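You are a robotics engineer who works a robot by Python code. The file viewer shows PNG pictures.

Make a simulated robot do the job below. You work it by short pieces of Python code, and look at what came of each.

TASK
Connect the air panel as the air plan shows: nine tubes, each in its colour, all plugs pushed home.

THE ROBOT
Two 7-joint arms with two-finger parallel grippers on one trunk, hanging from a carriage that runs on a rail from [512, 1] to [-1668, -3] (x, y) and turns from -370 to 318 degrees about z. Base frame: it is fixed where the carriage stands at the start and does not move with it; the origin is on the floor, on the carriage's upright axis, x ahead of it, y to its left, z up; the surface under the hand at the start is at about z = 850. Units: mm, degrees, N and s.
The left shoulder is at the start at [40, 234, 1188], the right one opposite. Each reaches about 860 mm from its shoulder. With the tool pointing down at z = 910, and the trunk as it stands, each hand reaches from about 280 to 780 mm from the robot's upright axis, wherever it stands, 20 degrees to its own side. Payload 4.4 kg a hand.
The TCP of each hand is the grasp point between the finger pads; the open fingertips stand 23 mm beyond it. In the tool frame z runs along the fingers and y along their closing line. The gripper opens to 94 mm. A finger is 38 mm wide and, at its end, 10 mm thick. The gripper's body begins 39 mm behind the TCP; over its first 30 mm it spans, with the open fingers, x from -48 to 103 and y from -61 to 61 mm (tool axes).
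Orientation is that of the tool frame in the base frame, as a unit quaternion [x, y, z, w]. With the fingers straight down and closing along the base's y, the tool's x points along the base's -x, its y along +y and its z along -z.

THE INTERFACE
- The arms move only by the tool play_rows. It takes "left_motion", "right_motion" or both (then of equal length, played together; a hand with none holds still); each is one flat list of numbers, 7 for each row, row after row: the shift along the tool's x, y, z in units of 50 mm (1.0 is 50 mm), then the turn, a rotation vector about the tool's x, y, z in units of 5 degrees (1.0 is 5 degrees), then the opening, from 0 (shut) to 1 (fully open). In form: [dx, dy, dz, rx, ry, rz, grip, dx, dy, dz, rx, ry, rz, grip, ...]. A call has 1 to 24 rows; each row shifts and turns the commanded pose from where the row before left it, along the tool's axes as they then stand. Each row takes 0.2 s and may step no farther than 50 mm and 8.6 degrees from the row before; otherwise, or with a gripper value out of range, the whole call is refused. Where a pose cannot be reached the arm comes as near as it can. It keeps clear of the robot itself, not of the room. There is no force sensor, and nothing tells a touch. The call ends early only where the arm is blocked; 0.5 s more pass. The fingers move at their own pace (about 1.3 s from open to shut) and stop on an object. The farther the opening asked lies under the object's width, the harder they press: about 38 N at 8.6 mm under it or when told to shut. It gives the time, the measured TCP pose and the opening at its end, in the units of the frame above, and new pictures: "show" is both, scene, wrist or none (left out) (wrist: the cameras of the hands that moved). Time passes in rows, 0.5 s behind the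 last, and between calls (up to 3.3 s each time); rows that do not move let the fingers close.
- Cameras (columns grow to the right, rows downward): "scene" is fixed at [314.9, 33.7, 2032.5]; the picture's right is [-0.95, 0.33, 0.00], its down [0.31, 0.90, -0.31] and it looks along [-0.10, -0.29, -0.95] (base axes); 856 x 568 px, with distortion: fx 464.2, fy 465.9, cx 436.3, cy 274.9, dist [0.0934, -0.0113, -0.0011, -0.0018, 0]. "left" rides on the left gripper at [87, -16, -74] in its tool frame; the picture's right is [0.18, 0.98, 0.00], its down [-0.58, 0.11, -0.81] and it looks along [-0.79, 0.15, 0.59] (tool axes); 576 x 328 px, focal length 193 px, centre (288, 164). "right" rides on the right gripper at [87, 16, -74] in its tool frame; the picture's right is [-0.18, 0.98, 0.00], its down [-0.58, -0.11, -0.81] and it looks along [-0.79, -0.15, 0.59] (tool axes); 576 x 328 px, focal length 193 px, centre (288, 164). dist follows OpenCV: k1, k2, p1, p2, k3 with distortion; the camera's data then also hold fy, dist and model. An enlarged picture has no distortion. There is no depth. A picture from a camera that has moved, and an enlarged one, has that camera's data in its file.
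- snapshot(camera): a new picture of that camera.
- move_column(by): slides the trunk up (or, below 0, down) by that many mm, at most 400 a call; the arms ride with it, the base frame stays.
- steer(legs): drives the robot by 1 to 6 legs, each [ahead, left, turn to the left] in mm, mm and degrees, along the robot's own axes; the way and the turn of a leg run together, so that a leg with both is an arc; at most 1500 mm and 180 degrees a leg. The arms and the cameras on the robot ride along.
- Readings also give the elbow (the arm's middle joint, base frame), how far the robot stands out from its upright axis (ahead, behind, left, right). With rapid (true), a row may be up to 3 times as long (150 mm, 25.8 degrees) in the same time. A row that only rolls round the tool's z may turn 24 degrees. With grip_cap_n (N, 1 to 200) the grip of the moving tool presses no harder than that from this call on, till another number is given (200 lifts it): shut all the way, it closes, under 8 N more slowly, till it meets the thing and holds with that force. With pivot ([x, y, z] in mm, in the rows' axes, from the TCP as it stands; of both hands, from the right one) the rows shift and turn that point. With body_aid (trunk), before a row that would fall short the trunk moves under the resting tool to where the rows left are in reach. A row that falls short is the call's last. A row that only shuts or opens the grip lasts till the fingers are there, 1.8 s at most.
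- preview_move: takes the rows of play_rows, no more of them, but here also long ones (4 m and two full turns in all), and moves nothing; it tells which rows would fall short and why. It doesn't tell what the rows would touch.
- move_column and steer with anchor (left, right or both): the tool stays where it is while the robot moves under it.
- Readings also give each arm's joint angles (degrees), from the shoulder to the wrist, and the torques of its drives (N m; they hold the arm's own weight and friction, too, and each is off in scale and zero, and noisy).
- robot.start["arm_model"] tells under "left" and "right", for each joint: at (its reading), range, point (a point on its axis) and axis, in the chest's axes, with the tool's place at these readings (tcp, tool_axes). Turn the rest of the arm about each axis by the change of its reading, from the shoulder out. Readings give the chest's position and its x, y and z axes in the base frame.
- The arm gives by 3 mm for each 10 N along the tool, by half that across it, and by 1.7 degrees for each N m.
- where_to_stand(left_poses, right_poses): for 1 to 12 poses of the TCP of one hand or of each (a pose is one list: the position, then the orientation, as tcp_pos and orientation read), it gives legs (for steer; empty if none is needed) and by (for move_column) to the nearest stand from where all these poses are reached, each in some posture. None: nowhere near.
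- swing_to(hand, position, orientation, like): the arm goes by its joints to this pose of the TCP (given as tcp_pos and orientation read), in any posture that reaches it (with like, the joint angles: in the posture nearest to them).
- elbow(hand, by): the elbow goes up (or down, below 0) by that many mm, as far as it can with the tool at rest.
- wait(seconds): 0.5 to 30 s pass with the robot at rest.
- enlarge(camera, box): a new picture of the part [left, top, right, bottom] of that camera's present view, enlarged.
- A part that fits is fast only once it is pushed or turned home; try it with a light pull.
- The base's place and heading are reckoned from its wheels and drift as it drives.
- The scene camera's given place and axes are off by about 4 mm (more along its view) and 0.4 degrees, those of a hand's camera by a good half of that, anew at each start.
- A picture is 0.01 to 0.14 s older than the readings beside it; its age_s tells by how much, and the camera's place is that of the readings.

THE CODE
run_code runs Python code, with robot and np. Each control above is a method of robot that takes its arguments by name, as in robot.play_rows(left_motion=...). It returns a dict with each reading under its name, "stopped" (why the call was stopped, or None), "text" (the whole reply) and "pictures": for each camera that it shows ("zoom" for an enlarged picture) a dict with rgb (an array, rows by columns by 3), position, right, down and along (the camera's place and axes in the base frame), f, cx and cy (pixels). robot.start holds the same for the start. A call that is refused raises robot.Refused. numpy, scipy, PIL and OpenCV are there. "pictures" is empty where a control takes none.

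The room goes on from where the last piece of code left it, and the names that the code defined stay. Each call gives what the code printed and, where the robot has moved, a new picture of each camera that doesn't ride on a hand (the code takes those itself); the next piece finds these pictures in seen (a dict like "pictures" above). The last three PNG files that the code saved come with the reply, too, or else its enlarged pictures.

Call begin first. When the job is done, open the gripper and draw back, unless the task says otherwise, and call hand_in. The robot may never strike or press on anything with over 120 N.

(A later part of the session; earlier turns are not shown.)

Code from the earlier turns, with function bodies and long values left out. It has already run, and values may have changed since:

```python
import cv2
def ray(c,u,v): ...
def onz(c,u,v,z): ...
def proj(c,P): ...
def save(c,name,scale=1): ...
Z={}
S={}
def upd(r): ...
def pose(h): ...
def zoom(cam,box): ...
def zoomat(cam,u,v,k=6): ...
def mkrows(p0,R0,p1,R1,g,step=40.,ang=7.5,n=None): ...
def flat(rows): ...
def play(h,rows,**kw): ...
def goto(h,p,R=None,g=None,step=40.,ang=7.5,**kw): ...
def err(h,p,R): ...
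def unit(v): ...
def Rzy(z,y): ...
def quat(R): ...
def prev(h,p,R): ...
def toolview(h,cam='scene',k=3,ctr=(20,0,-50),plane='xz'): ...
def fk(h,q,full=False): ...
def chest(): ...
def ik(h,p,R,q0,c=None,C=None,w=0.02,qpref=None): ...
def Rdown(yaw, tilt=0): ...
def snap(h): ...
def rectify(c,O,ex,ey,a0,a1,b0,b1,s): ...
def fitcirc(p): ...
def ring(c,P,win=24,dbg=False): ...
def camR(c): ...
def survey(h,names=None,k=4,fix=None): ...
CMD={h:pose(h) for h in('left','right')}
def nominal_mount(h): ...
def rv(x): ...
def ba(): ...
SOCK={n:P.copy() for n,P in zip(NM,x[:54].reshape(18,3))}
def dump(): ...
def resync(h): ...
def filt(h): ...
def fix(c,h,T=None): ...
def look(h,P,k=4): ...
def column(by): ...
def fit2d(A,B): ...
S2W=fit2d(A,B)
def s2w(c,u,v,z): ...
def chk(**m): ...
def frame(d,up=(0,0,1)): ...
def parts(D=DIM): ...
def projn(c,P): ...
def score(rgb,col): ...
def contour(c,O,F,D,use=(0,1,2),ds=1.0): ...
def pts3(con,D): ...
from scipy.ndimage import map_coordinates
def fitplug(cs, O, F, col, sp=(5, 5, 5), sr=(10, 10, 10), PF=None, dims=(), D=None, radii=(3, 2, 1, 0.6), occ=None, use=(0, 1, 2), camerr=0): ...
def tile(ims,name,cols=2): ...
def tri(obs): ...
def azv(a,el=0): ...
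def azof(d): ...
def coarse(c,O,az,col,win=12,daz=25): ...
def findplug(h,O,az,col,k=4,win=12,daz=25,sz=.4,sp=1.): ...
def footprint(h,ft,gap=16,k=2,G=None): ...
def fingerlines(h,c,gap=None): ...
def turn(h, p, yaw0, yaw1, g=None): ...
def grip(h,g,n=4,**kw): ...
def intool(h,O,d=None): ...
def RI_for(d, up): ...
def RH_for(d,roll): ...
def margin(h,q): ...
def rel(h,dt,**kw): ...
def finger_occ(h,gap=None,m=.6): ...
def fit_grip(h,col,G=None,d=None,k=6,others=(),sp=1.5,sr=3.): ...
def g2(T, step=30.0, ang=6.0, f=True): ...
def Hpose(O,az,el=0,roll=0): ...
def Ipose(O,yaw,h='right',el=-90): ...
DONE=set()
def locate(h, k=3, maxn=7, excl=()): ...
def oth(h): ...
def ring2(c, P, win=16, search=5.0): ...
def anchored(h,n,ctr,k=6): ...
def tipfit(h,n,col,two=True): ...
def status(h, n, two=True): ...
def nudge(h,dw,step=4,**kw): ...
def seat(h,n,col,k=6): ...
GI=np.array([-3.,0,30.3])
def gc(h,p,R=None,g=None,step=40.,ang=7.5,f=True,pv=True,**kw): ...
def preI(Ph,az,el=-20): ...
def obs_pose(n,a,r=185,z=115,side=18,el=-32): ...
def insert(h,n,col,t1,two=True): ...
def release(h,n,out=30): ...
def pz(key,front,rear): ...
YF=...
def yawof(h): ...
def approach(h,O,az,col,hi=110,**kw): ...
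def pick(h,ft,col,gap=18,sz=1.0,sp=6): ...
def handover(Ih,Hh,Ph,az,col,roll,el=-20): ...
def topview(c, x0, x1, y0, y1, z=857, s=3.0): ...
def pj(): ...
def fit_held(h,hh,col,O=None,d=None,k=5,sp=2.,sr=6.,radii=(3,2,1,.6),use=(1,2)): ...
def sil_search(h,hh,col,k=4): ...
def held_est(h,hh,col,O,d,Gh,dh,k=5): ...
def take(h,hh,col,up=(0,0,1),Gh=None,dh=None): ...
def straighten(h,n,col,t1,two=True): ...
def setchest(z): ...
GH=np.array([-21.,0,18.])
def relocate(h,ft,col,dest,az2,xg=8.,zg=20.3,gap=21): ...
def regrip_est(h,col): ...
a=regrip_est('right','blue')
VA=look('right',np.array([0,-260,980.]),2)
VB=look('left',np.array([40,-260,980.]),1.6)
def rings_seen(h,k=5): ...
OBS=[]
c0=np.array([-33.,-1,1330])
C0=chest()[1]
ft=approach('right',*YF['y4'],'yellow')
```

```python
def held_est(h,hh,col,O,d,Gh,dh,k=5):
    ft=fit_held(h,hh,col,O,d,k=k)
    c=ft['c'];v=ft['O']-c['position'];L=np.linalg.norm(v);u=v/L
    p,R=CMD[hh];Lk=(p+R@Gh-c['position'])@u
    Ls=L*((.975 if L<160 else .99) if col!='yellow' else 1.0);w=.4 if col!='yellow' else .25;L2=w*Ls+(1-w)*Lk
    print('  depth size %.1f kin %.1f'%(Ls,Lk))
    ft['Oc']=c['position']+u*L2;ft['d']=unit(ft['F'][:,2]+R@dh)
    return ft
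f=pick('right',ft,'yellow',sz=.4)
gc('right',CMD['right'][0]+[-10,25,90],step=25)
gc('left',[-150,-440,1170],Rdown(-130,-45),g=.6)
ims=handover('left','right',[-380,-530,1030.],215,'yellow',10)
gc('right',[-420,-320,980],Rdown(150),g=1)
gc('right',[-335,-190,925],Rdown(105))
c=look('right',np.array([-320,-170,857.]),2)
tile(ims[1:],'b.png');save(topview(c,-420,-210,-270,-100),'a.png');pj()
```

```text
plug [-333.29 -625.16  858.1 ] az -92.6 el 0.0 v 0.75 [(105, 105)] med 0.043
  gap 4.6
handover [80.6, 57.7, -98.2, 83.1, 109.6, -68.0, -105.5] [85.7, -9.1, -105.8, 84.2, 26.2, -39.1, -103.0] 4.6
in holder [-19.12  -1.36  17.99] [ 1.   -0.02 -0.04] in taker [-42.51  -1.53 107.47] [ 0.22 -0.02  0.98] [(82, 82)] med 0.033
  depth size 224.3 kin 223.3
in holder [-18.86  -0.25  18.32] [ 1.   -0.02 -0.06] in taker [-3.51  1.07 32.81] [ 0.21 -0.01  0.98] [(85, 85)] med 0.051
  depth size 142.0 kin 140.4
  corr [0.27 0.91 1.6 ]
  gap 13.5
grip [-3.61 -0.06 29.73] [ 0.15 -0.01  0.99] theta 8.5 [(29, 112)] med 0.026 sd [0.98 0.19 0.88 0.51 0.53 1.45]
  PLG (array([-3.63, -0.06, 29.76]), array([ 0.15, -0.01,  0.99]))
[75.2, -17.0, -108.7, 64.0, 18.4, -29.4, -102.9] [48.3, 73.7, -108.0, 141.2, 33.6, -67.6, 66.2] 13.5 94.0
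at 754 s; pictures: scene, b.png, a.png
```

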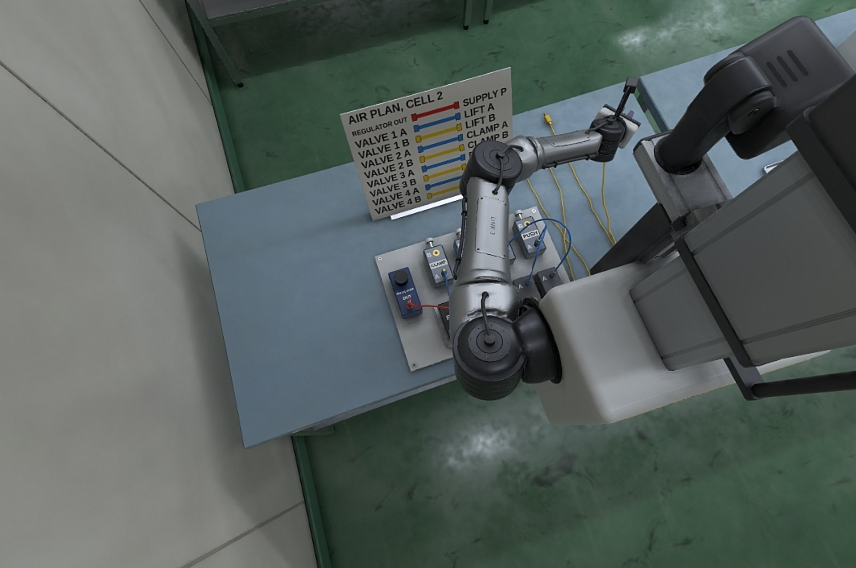

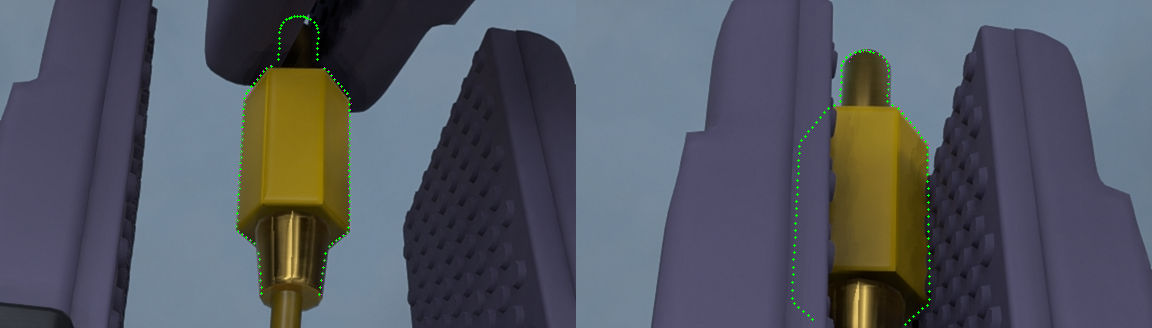

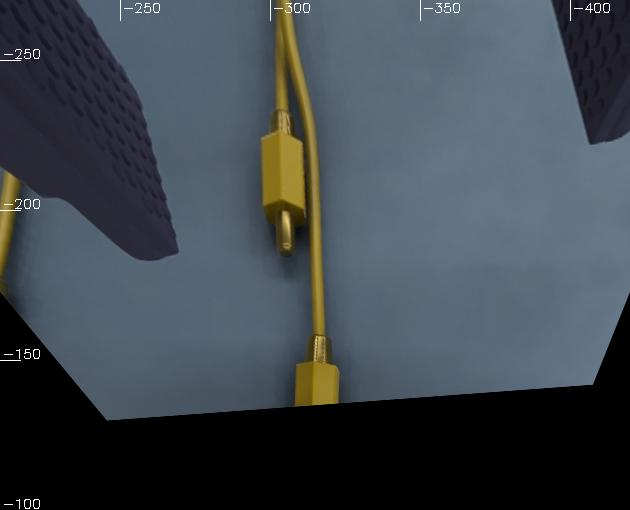

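```python
setchest(1405)
ft=approach('right',[-315,-126,857],88,'yellow',hi=45);fp=footprint('right',ft)
f=pick('right',ft,'yellow',sz=.4)
column(170);a=regrip_est('left','yellow')
def IL(O,yaw): return Ipose(O,yaw,'left')
g2({'left':IL([-180,-450,1220],-95),'right':Hpose([-400,-220,1150],145)});pj()
g2({'left':IL([10,-380,1240],-35),'right':Hpose([-350,-330,1230],175)});pj()
tile([a,fp,snap('left'),snap('right')],'a.png')
```

```text
plug [-320.38 -143.21  857.16] az 91.6 el 0.5 v 0.42 [(28, 110)] med 0.113
[30.4, 66.0, -111.3, 134.7, 11.9, -66.0, 95.1] [-602.0, -116.0, 1242.9]
plug [-323.11 -152.87  857.44] az 91.2 el 0.2 v 0.67 [(102, 102)] med 0.044
Traceback (most recent call last):
  File "code87", line 4, in <module>
    f=pick('right',ft,'yellow',sz=.4)
  File "code51", line 6, in pick
    if np.linalg.norm(ft['O']-O)>4 or ft['n'][0][0]<60: save(ft['ims'][0],'a.png');raise RuntimeError('pick fit odd')
                                                                                   ^^^^^^^^^^^^^^^^^^^^^^^^^^^^^^^^^^
RuntimeError: pick fit odd
at 762 s; pictures: scene, a.png
```

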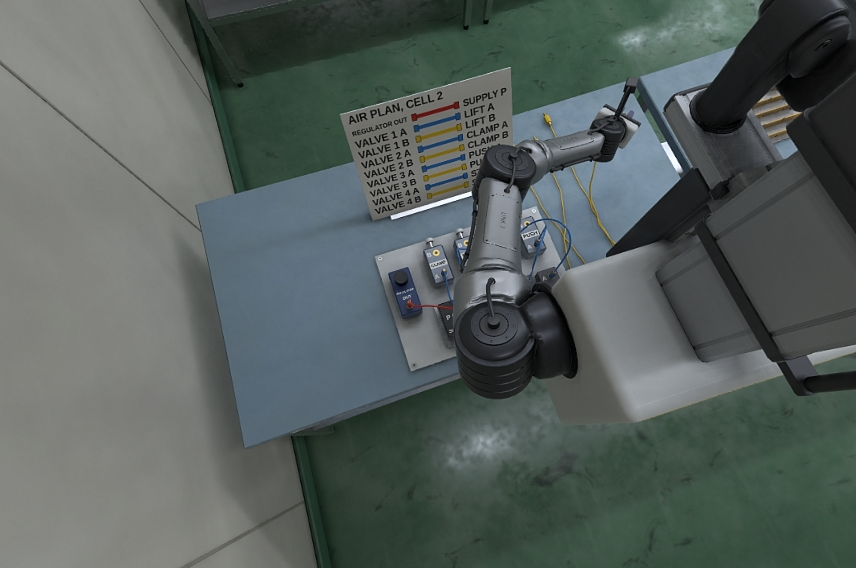

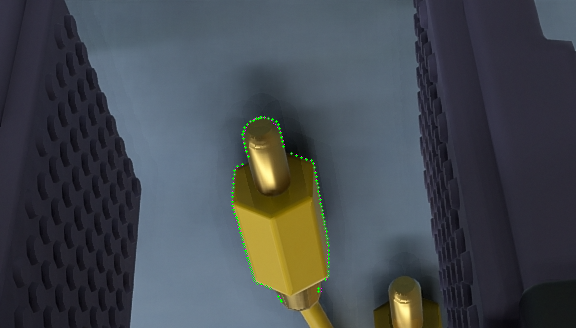

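```python
ft=dict(O=np.array([-323.1,-152.9,857.2]),az=91.2)
f=pick('right',ft,'yellow',sz=.4)
column(170);a=regrip_est('left','yellow')
def IL(O,yaw): return Ipose(O,yaw,'left')
g2({'left':IL([-180,-450,1220],-95),'right':Hpose([-400,-220,1150],145)});pj()
g2({'left':IL([10,-380,1240],-35),'right':Hpose([-350,-330,1230],175)});pj()
tile([a,f['ims'][0],snap('left'),snap('right')],'a.png')
```

```text
plug [-323.82 -153.4   857.41] az 91.0 el -0.4 v 0.72 [(105, 105)] med 0.049
  gap 4.4
grip [-3.64  0.03 29.83] [ 0.15 -0.01  0.99] theta 8.6 [(32, 114)] med 0.021 sd [0.78 0.18 0.67 0.4  0.6  1.43]
  PLG (array([-3.59,  0.02, 29.78]), array([ 0.15, -0.01,  0.99]))
[78.6, -6.8, -103.3, 71.3, 91.5, -77.8, -105.8] [57.9, 85.1, -113.7, 134.1, 42.9, -55.8, 9.2] 13.5 4.4
[83.1, 28.7, -106.6, 118.0, 80.0, -68.3, -33.9] [77.4, 74.3, -108.2, 131.4, 66.4, -70.4, -23.5] 13.7 4.4
at 776 s; pictures: scene, a.png
```

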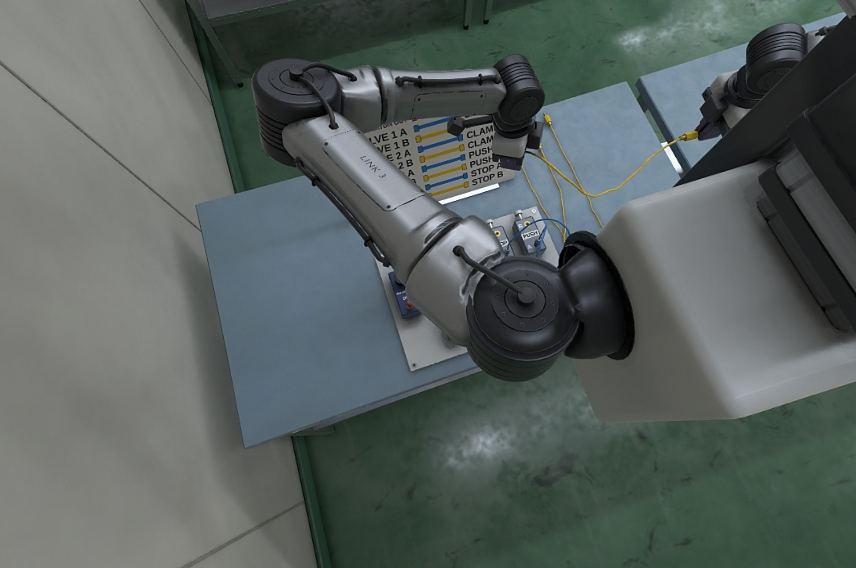

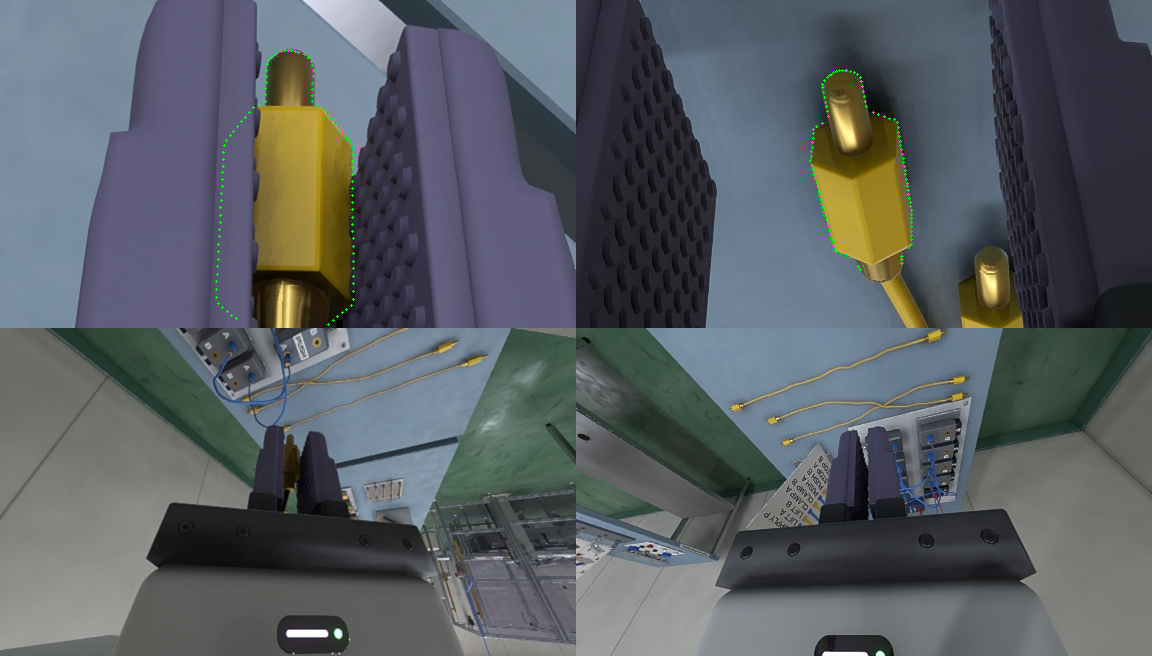

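```python
def w_scene(c):
    c=dict(c);c['position']=S2W[0]@c['position']+S2W[1]
    for k in('right','down','along'): c[k]=S2W[0]@c[k]
    return c
cs=w_scene(Z['p2'])
def trace(c1,pts,others,zr=(900,1120)):
    scs=[cv2.GaussianBlur(np.clip(((o['rgb'][...,2]*1.-o['rgb'][...,0])/(o['rgb'].max(2)+25.)-.27)*4.5,0,1),(0,0),2.5) for o in others]
    for u,v in pts:
        zs=np.arange(*zr,2.);P=np.array([onz(c1,u,v,z) for z in zs]);s=0
        for o,m in zip(others,scs): uv=projn(o,P);s=s+map_coordinates(m,[uv[:,1],uv[:,0]],order=1)
        pk=[i for i in range(1,len(zs)-1) if s[i]>=s[i-1] and s[i]>s[i+1] and s[i]>.25];pk.sort(key=lambda i:-s[i])
        print((u,v),[(P[i].round(0).tolist(),round(float(s[i]),1)) for i in pk[:2]])
trace(cs,np.array([(620,440),(600,500),(560,553),(490,583),(440,550),(400,480),(378,410)])/1.3,[VA,VB])
print('A1');trace(cs,np.array([(490,420),(450,370),(428,290),(450,260),(495,280)])/1.3,[VA,VB])
print('A4');trace(cs,np.array([(645,230),(690,180),(740,150),(770,143),(885,230),(860,310)])/1.3,[VA,VB])
```

```text
(np.float64(476.9230769230769), np.float64(338.46153846153845)) [([52.0, -207.0, 980.0], 1.3)]
(np.float64(461.53846153846155), np.float64(384.6153846153846)) [([75.0, -178.0, 978.0], 1.0)]
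(np.float64(430.7692307692308), np.float64(425.38461538461536)) [([104.0, -160.0, 960.0], 0.8)]
(np.float64(376.9230769230769), np.float64(448.46153846153845)) [([143.0, -163.0, 926.0], 0.9), ([144.0, -162.0, 930.0], 0.5)]
(np.float64(338.46153846153845), np.float64(423.07692307692304)) []
(np.float64(307.6923076923077), np.float64(369.2307692307692)) [([175.0, -234.0, 946.0], 0.8), ([177.0, -228.0, 970.0], 0.5)]
(np.float64(290.7692307692308), np.float64(315.38461538461536)) [([169.0, -286.0, 916.0], 1.2), ([171.0, -281.0, 934.0], 1.2)]
A1
(np.float64(376.9230769230769), np.float64(323.07692307692304)) [([119.0, -241.0, 984.0], 1.2), ([112.0, -251.0, 944.0], 1.0)]
(np.float64(346.15384615384613), np.float64(284.6153846153846)) [([127.0, -283.0, 962.0], 1.4), ([124.0, -287.0, 948.0], 1.3)]
(np.float64(329.2307692307692), np.float64(223.07692307692307)) [([122.0, -333.0, 964.0], 1.1), ([143.0, -291.0, 1090.0], 0.6)]
(np.float64(346.15384615384613), np.float64(200.0)) [([110.0, -335.0, 998.0], 0.8)]
(np.float64(380.7692307692308), np.float64(215.3846153846154)) [([75.0, -338.0, 928.0], 0.9), ([85.0, -323.0, 976.0], 0.9)]
A4
(np.float64(496.15384615384613), np.float64(176.9230769230769)) [([-11.0, -324.0, 974.0], 1.2), ([-4.0, -316.0, 998.0], 1.1)]
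(np.float64(530.7692307692307), np.float64(138.46153846153845)) [([-39.0, -336.0, 1000.0], 0.9)]
(np.float64(569.2307692307692), np.float64(115.38461538461539)) [([-64.0, -334.0, 1030.0], 0.9), ([-68.0, -338.0, 1018.0], 0.4)]
(np.float64(592.3076923076923), np.float64(110.0)) [([-77.0, -328.0, 1042.0], 0.6)]
(np.float64(680.7692307692307), np.float64(176.9230769230769)) [([-96.0, -245.0, 1090.0], 0.8), ([-93.0, -243.0, 1098.0], 0.8)]
(np.float64(661.5384615384615), np.float64(238.46153846153845)) [([-106.0, -233.0, 986.0], 0.6), ([-70.0, -211.0, 1078.0], 0.5)]
at 776 s; pictures: none, as the robot has not moved
```

```python
column(52)
g2({'left':IL([80,-260,1210],25),'right':Hpose([-220,-380,1240],205)});pj()
g2({'left':IL([104,-150,1130],75),'right':Hpose([-10,-400,1250],235)});pj()
g2({'left':IL([104,-100,1040],88),'right':Hpose([80,-370,1230],250)});pj()
g2({'left':IL([104,-100,931],88),'right':Hpose([110,-340,1190],250)},step=20);pj()
a=snap('left')
g2({'left':IL(SOCK['V1B']+[0,0,32],88),'right':Hpose([130,-390,1170],255)},step=12);pj()
tile([a,snap('left'),snap('right'),look('right',SOCK['V1B']+[0,0,40],3)],'b.png')
t1=tipfit('left','V1B','yellow');tile(t1['ims'],'a.png')
```

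```text
[58.8, 42.0, -108.9, 137.0, 39.1, -75.8, 39.2] [74.1, 47.6, -107.8, 119.5, 65.0, -70.7, -37.5] 13.7 4.4
[29.1, 42.4, -107.0, 134.9, 8.4, -87.4, 88.4] [74.9, 14.1, -105.0, 101.2, 71.6, -75.2, -54.3] 13.7 4.4
[17.7, 38.5, -107.0, 119.2, -1.9, -79.8, 102.2] [72.8, -0.5, -107.0, 91.1, 71.8, -74.3, -64.1] 13.7 4.4
[15.2, 31.7, -107.7, 96.0, -3.4, -63.7, 105.1] [67.9, -5.7, -109.5, 86.3, 68.1, -72.6, -61.5] 13.7 4.4
[22.1, 31.4, -104.8, 93.2, 6.3, -59.8, 98.1] [66.2, -10.3, -108.7, 70.6, 71.1, -69.9, -77.3] 13.7 4.4
tip-socket [ 1.02  0.94 19.37] axis [-0.    0.01 -1.  ] n [(34, 113), (55, 95)] med 0.111 grip [-2.28  0.01 29.25] rings [(array([-0.89,  0.48]), 8.47), (array([-0.88,  0.85]), 8.43)]
at 788 s; pictures: scene, b.png, a.png
```

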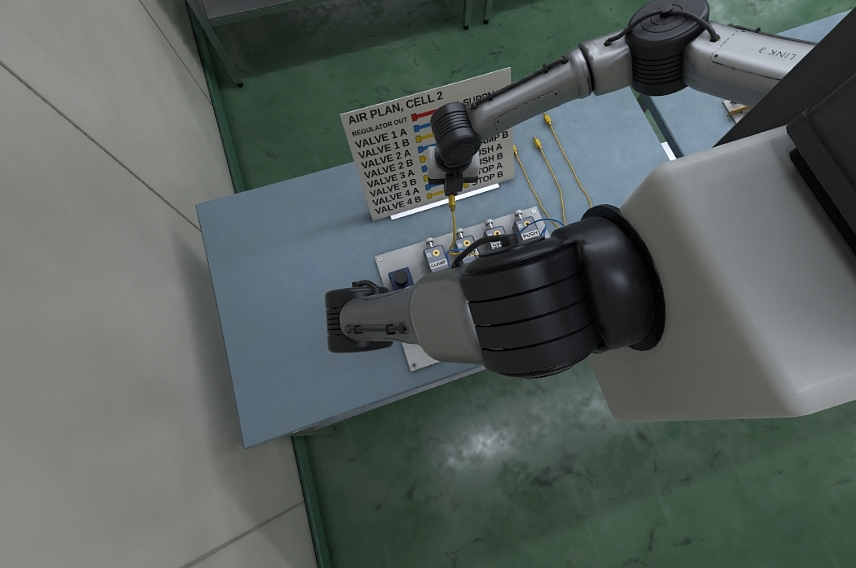

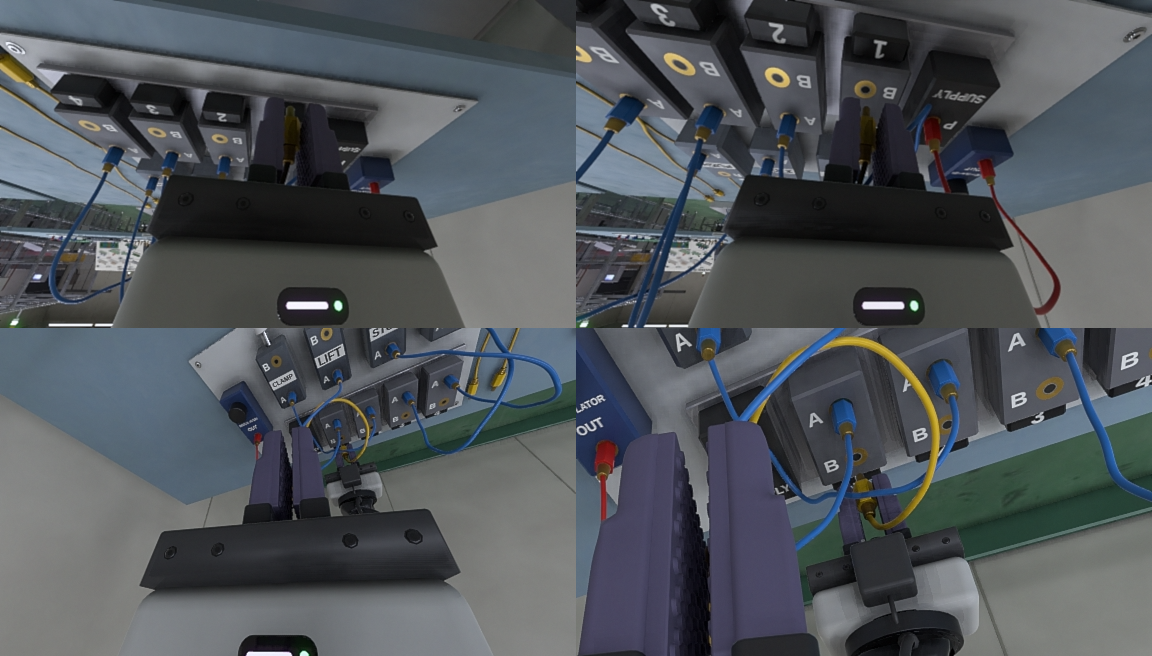

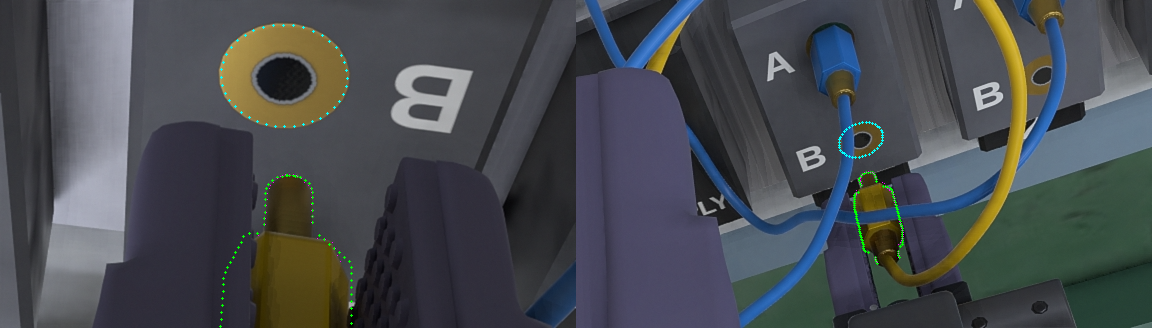

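```python
ims=insert('left','V1B','yellow',t1)
ims=ims[2:3]+release('left','V1B')[:1]
p,R=CMD['left'];gc('left',p+[30,40,80],R)
gc('left',[290,-170,1110],Rdown(20,15),g=1);pj()
a=look('left',np.array([100,-280,1030.]),1.5);b=look('right',np.array([100,-250,980.]),2)
tile(ims+[a,b],'a.png')
```

```text
tip-socket [0.58 0.28 6.09] axis [-0.01 -0.04 -1.  ] n [(15, 108), (50, 92)] med 0.120 grip [-1.49  0.04 31.07] rings [(array([-1.56,  0.11]), 8.44), (array([-0.29,  1.83]), 8.49)]
  entry give [ 0.02 -0.37  1.06]
  pushed: height of front above ring by reading -2.0 [-0.78  1.83  7.96] [4.84, 1.98, 3.45, 0.55, -0.11, 0.87, -0.18]
[46.7, 70.9, -124.7, 121.3, 9.7, -31.9, 25.5] [66.2, -10.3, -108.7, 70.6, 71.1, -69.9, -77.3] 94.0 4.4
at 800 s; pictures: scene, a.png
```

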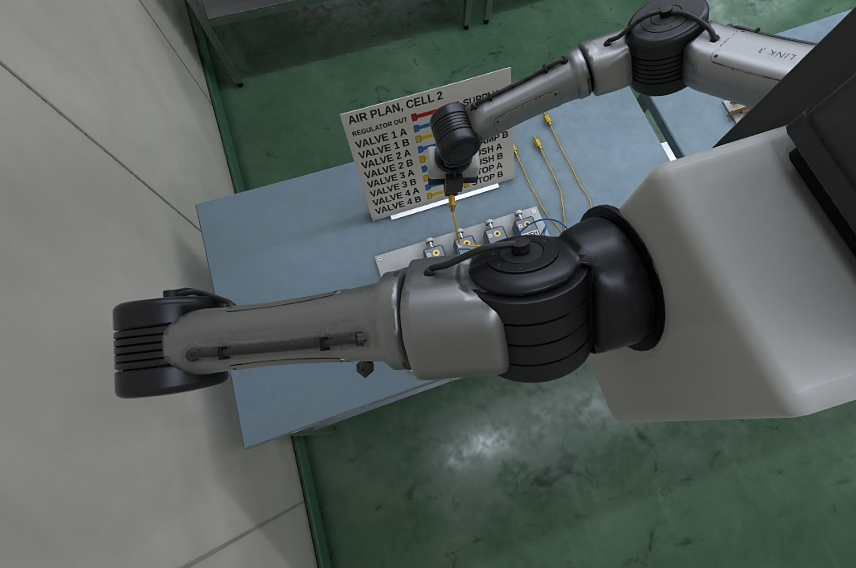

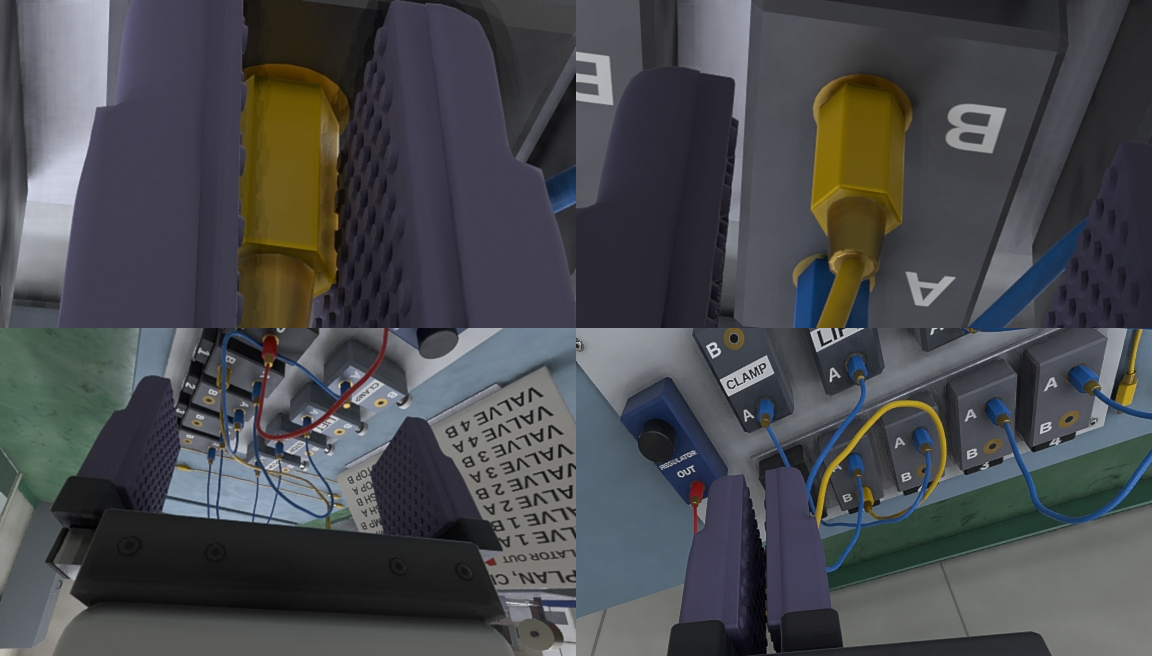

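```python
Ph=[20,-420,1210.]
gc('right',*Hpose(Ph,232,-8,10),step=20)
gc('left',[260,-260,1250],Rdown(-40,0),g=.6)
gc('left',[200,-290,1280],Rdown(-100,-35))
ims=handover('left','right',Ph,232,'yellow',10,el=-8)
gc('right',[-150,-460,1200],Rdown(215,10))
gc('left',*IL([60,-420,1150],-105),step=20);a=regrip_est('left','yellow')
gc('left',*IL(SOCK['LIFTB']+[0,-35,110],-90),step=20)
gc('left',*IL(SOCK['LIFTB']+[0,-30,34],-90),step=20)
gc('left',*IL(SOCK['LIFTB']+[0,0,32],-90),step=12)
gc('right',*obs_pose('LIFTB',200,r=205,z=130,side=-22,el=-28));pj()
t1=tipfit('left','LIFTB','yellow');tile(t1['ims']+[snap('left'),snap('right')],'a.png')
```

```text
Traceback (most recent call last):
  File "code92", line 5, in <module>
    gc('left',[200,-290,1280],Rdown(-100,-35))
    ~~^^^^^^^^^^^^^^^^^^^^^^^^^^^^^^^^^^^^^^^^
  File "code45", line 12, in gc
    if pv: chk(**{h:mkrows(p0,R0,p,R,GR[h],n=min(len(rows),12))})
           ~~~^^^^^^^^^^^^^^^^^^^^^^^^^^^^^^^^^^^^^^^^^^^^^^^^^^^
  File "code16", line 5, in chk
    if not t.startswith('every'): raise RuntimeError('preview: '+t[:500])
                                  ^^^^^^^^^^^^^^^^^^^^^^^^^^^^^^^^^^^^^^^
RuntimeError: preview: left hand would fall short: row 5, 6, 7, 8, 10 (row 5: joint 4 at its end (1 is at the shoulder); short by 3.0 mm and 3.0 degrees; the last pose is in reach with the trunk moved by -450.0 mm; with body_aid the robot looks for a place from which the rows are in reach)
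at 804 s; pictures: scene
```

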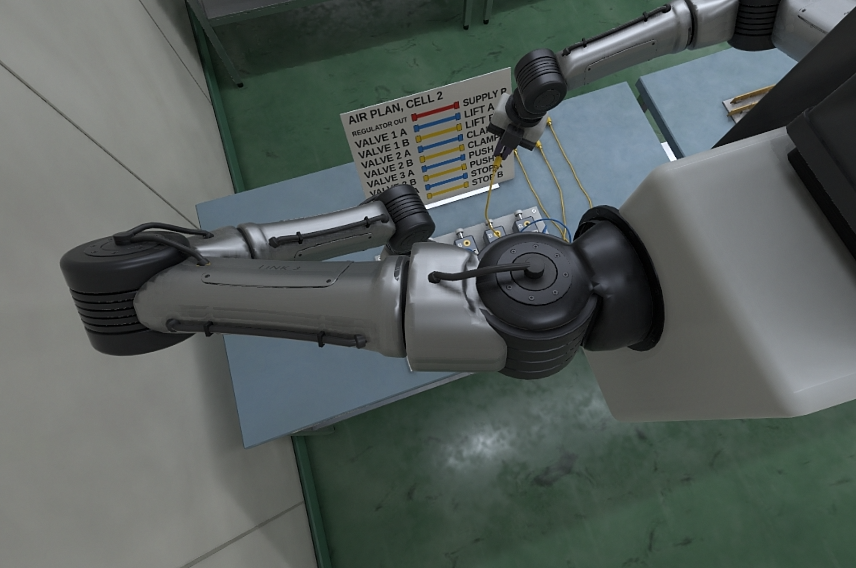

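```python
gc('left',[200,-360,1250],Rdown(-100,-35))
ims=handover('left','right',Ph,232,'yellow',10,el=-8)
gc('right',[-150,-460,1200],Rdown(215,10))
gc('left',*IL([60,-420,1150],-105),step=20);a=regrip_est('left','yellow')
gc('left',*IL(SOCK['LIFTB']+[0,-35,110],-90),step=20)
gc('left',*IL(SOCK['LIFTB']+[0,-30,34],-90),step=20)
gc('left',*IL(SOCK['LIFTB']+[0,0,32],-90),step=12)
gc('right',*obs_pose('LIFTB',200,r=205,z=130,side=-22,el=-28));pj()
t1=tipfit('left','LIFTB','yellow');tile(t1['ims']+[snap('left'),snap('right')],'a.png')
```

```text
handover [68.3, 14.7, -103.1, 94.1, 68.1, -61.4, -57.2] [58.4, 48.8, -120.6, 131.2, -46.6, -58.6, -76.4] 4.4
in holder [-22.56  -0.06  17.43] [ 1.    0.01 -0.06] in taker [-42.82  -0.06 103.69] [0.23 0.02 0.97] [(81, 83)] med 0.037
  depth size 221.6 kin 223.0
in holder [-20.78   0.65  19.21] [ 1.   -0.01 -0.09] in taker [-3.85  0.39 33.  ] [0.23 0.   0.97] [(84, 86)] med 0.039
  depth size 142.3 kin 141.1
  corr [-0.27  0.27  2.01]
  gap 13.4
grip [-3.41  0.03 30.28] [ 0.21 -0.01  0.98] theta 12.0 [(31, 116)] med 0.024 sd [0.96 0.21 0.85 0.44 0.71 1.95]
  PLG (array([-3.25,  0.  , 30.09]), array([ 0.21, -0.01,  0.98]))
grip [-3.06 -0.03 29.83] [ 0.23 -0.01  0.97] theta 13.0 [(30, 115)] med 0.036 sd [0.95 0.2  0.85 0.5  0.68 2.4 ]
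  PLG (array([-3.27,  0.01, 30.06]), array([ 0.23, -0.01,  0.97]))
[50.8, 11.1, -122.7, 54.9, 87.2, -45.0, -126.9] [44.3, 26.8, -93.7, 69.4, 82.6, -34.5, -53.4] 13.4 23.9
tip-socket [ 0.35  0.61 19.06] axis [ 0.    0.01 -1.  ] n [(30, 116), (45, 119)] med 0.045 grip [-2.82 -0.12 29.78] rings [(array([ 0.01, -0.85]), 8.44), (array([ 2.64, -0.22]), 8.47)]
at 828 s; pictures: scene, a.png
```

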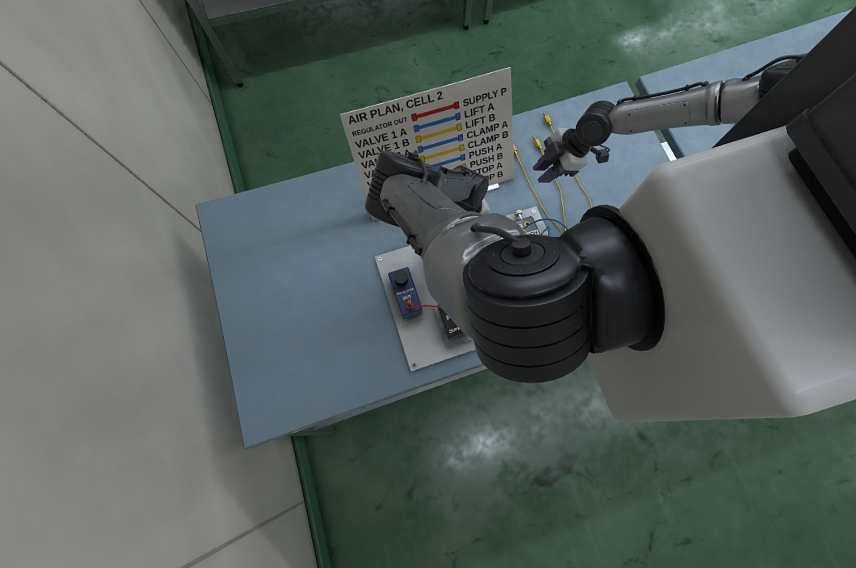

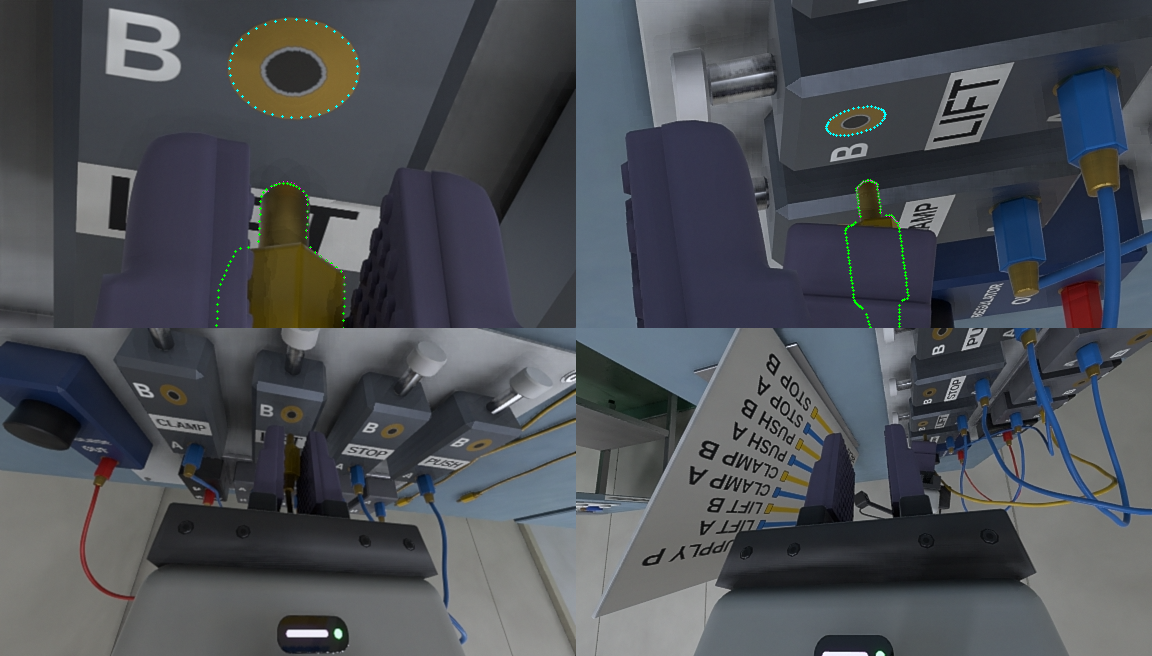

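```python
ims=insert('left','LIFTB','yellow',t1)
ims=ims[2:3]+release('left','LIFTB')[1:]
p,R=CMD['left'];gc('left',p+[20,-20,150],R,g=1)
gc('left',[290,-400,1190],Rdown(-25,5))
gc('right',[-150,-460,1190],Rdown(220,5),g=1);pj()
a=look('left',np.array([80,-280,1000.]),1.7);b=look('right',np.array([60,-280,1000.]),1.7)
tile(ims+[a,b],'a.png')
```

```text
tip-socket [-0.19 -0.45  8.02] axis [ 0.    0.01 -1.  ] n [(21, 116), (40, 116)] med 0.053 grip [-2.82 -0.09 29.76] rings [(array([ 0.19, -0.49]), 8.44), (array([ 3.44, -0.6 ]), 8.52)]
  entry give [ 0.08 -0.84  1.89]
  pushed: height of front above ring by reading -0.3 [-0.22 -0.74  9.69] [14.09, -0.1, 2.9, -2.33, -0.88, 3.11, -0.18]
[77.0, 58.3, -122.2, 106.9, 72.2, -49.0, -59.3] [68.3, 29.4, -105.9, 94.2, 71.9, -63.7, -60.4] 94.0 93.9
at 842 s; pictures: scene, a.png
```

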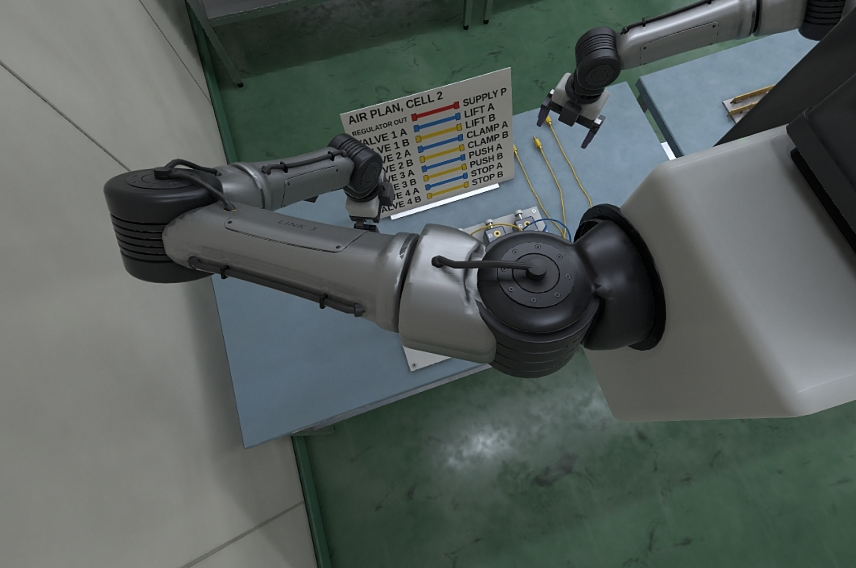

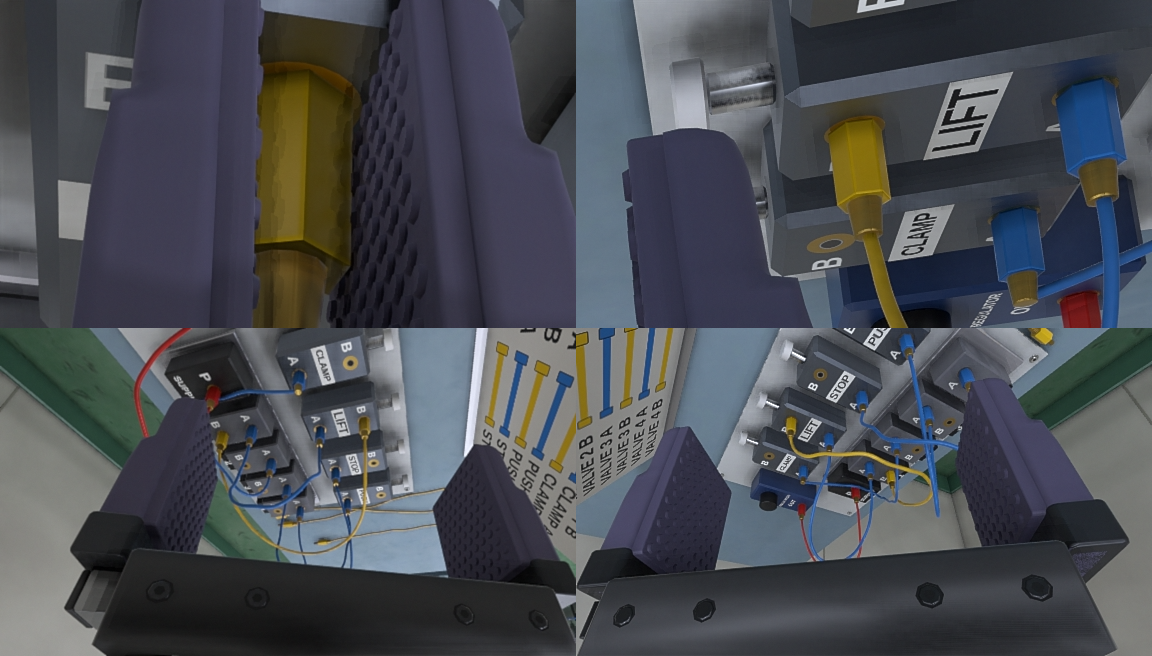

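```python
gc('left',[100,-430,1190],Rdown(-100,-20),g=.6)
gc('right',[-330,-300,1080],Rdown(150))
setchest(1405)
ft=approach('right',[-305,-199,857],92,'yellow',hi=70)
relocate('right',ft,'yellow',[-400,-135],105)
gc('right',[-380,-250,980],Rdown(150),g=.75)
gc('right',[-330,-480,1000],Rdown(240))
setchest(1325)
gc('right',[-305,-600,960],Rdown(262))
c=look('right',np.array([-290,-620,857.]),2)
save(topview(c,-400,-180,-700,-530),'a.png');pj()
```

```text
plug [-303.92 -198.66  857.46] az 91.6 el -0.1 v 0.78 [(110, 110)] med 0.048
[32.2, 63.5, -100.2, 130.3, 25.2, -66.6, 81.7] [-592.1, -132.7, 1235.5]
  gap 13.6
[114.0, 40.6, -114.7, 131.8, 77.3, -68.5, -96.4] [77.3, 36.1, -103.0, 73.3, 85.8, -67.3, -133.5] 56.2 70.8
at 876 s; pictures: scene, a.png
```

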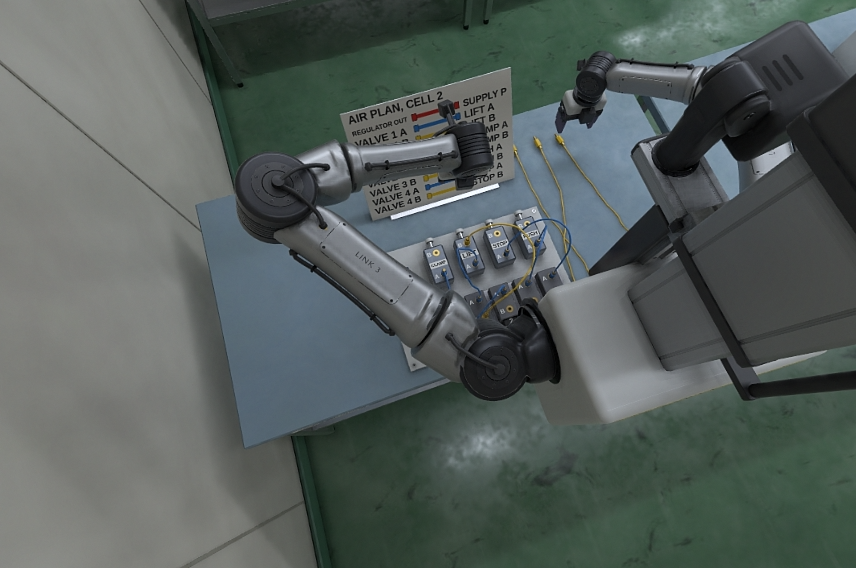

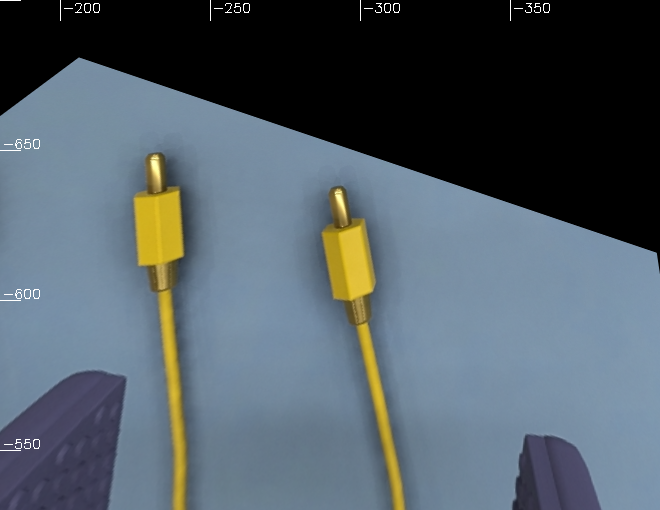

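```python
def first_yellow(O,az,look_at,yaw=105,Ph=(-380,-530,1030.)):
    ft=approach('right',O,az,'yellow',hi=80)
    f=pick('right',ft,'yellow',sz=.4)
    gc('right',CMD['right'][0]+[-15,25,90],step=25)
    gc('left',[-150,-440,1170],Rdown(-130,-45),g=.6)
    ims=handover('left','right',list(Ph),215,'yellow',10)
    gc('right',[-440,-330,990],Rdown(150),g=1)
    setchest(1405)
    x,y=look_at
    gc('right',[x-15,y-10,945],Rdown(yaw))
    c=look('right',np.array([x,y,857.]),1.7)
    tile(ims[1:],'b.png');save(topview(c,x-110,x+110,y-90,y+80),'a.png');pj()
first_yellow([-294,-625,857],-84,(-385,-165),100)
```

```text
plug [-292.54 -625.27  857.53] az -79.5 el 0.2 v 0.75 [(109, 109)] med 0.039
[72.2, 25.4, -100.2, 52.4, 87.9, -66.2, -157.6] [-403.8, -370.0, 1211.7]
plug [-291.24 -625.28  857.35] az -79.6 el 0.3 v 0.75 [(107, 107)] med 0.025
  gap 4.7
handover [78.3, 57.8, -94.7, 83.3, 108.0, -69.2, -104.5] [89.0, -10.2, -109.6, 84.2, 25.3, -37.7, -97.0] 4.7
in holder [-20.95   1.12  18.12] [ 1.   -0.01 -0.07] in taker [-43.31   1.16 105.51] [0.25 0.01 0.97] [(83, 83)] med 0.031
  depth size 223.4 kin 223.1
in holder [-20.98   0.09  18.55] [ 1.   -0.01 -0.07] in taker [-3.32 -1.11 31.91] [0.21 0.   0.98] [(86, 86)] med 0.043
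  depth size 140.9 kin 140.5
  corr [-0.09 -1.14  1.35]
  gap 13.6
grip [-2.91  0.1  29.93] [ 0.18 -0.01  0.98] theta 10.6 [(35, 113)] med 0.051 sd [0.84 0.2  0.71 0.44 0.74 1.7 ]
  PLG (array([-3.12,  0.14, 30.17]), array([ 0.18, -0.01,  0.98]))
[66.8, -19.4, -111.9, 53.6, 6.3, -22.7, -95.6] [46.2, 79.0, -113.0, 130.8, 29.9, -53.1, 65.2] 13.6 94.0
at 913 s; pictures: scene, b.png, a.png
```

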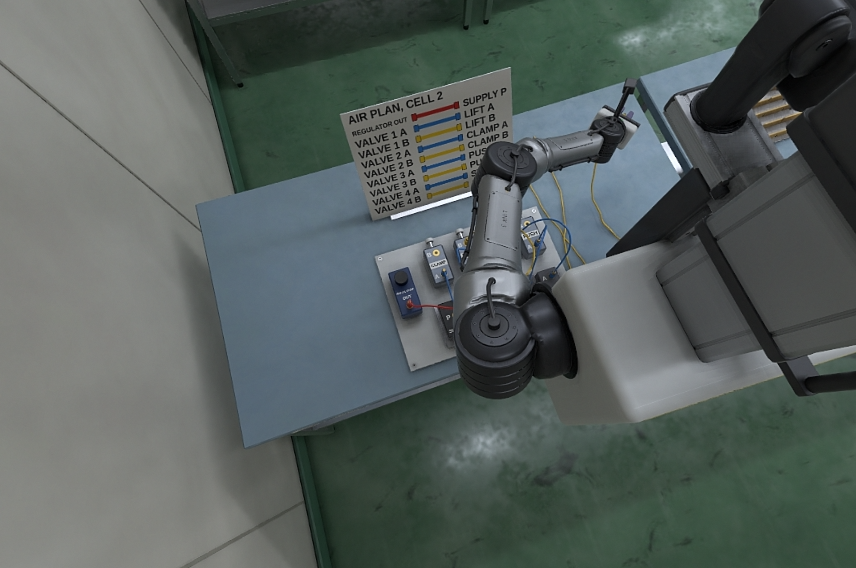

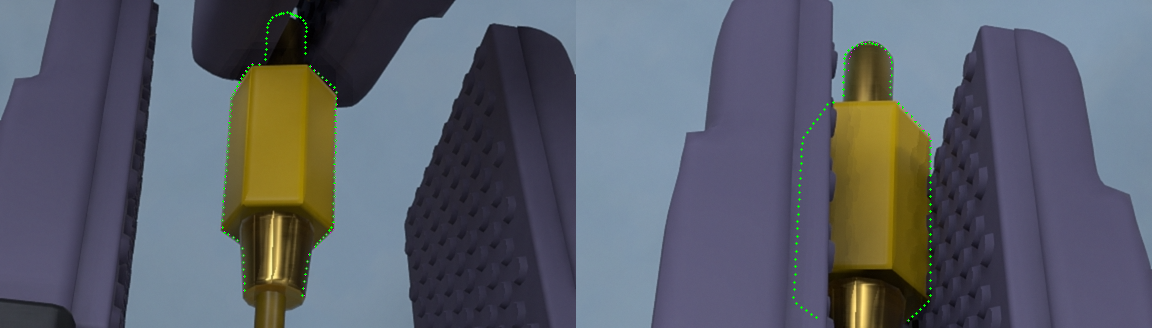

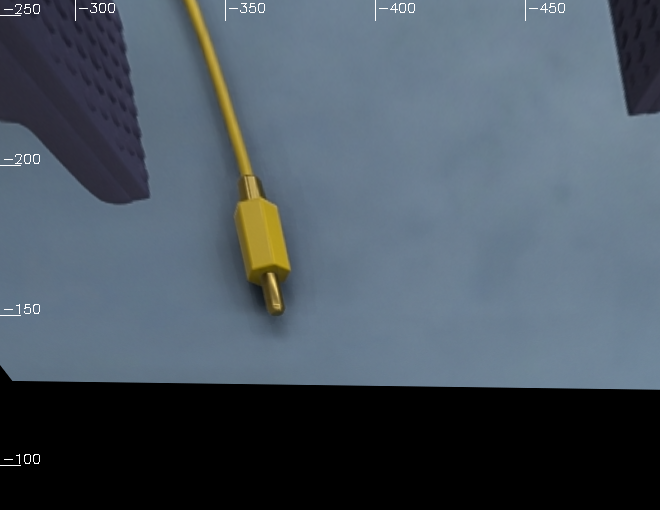

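```python
def second_yellow(O,az):
    ft=approach('right',O,az,'yellow',hi=50)
    if ft['n'][0][0]<70: save(ft['ims'][0],'a.png');raise RuntimeError('not found')
    f=pick('right',ft,'yellow',sz=.4)
    column(170);a=regrip_est('left','yellow')
    g2({'left':IL([-180,-450,1220],-95),'right':Hpose([-400,-220,1150],145)})
    column(min(52,S['trunk travel left (down, up)'][1]-3))
    g2({'left':IL([0,-370,1270],-35),'right':Hpose([-360,-330,1260],175)});pj()
second_yellow([-365,-163,857],101)
g2({'left':IL([45,-260,1220],25),'right':Hpose([-260,-390,1250],205)});pj()
g2({'left':IL([37,-150,1130],75),'right':Hpose([-70,-410,1260],235)});pj()
g2({'left':IL([37,-105,1040],88),'right':Hpose([10,-380,1240],250)})
g2({'left':IL([37,-105,931],88),'right':Hpose([40,-350,1200],250)},step=20)
g2({'left':IL(SOCK['V2B']+[0,0,32],88),'right':Hpose([50,-400,1190],255)},step=12);pj()
t1=tipfit('left','V2B','yellow');tile(t1['ims']+[snap('left'),look('right',SOCK['V2B']+[0,-20,40],2.5)],'a.png')
```

```text
plug [-364.87 -162.22  857.36] az 101.9 el 0.5 v 0.74 [(104, 104)] med 0.031
[41.9, 72.8, -117.0, 130.6, 19.1, -55.4, 75.4] [-618.9, -114.2, 1287.7]
plug [-365.04 -162.99  857.22] az 101.8 el 0.1 v 0.71 [(104, 104)] med 0.029
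  gap 4.6
grip [-3.68  0.34 31.08] [0.19 0.   0.98] theta 10.8 [(38, 114)] med 0.083 sd [0.85 0.17 0.77 0.57 0.62 1.72]
  PLG (array([-2.99,  0.2 , 30.28]), array([0.19, 0.  , 0.98]))
[82.5, 26.3, -112.2, 115.8, 78.5, -61.2, -33.0] [73.8, 73.4, -109.8, 128.0, 62.8, -66.2, -24.5] 13.6 4.6
[60.8, 35.7, -110.6, 135.6, 38.4, -75.4, 44.3] [76.0, 52.4, -109.2, 118.1, 67.0, -68.4, -43.9] 13.6 4.6
[29.6, 29.9, -108.2, 129.5, 8.7, -93.1, 92.8] [77.1, 22.6, -106.7, 106.0, 72.0, -73.0, -58.0] 13.5 4.6
[22.5, 21.8, -106.9, 87.7, 5.6, -63.7, 102.1] [70.3, 1.8, -109.7, 84.8, 70.9, -69.2, -75.6] 13.5 4.6
tip-socket [ 0.99  1.16 19.48] axis [ 0.01  0.03 -1.  ] n [(34, 114), (26, 95)] med 0.064 grip [-1.88 -0.05 29.58] rings [(array([-0.98,  0.29]), 8.48), (array([-0.89, -1.6 ]), 8.38)]
at 942 s; pictures: scene, a.png
```

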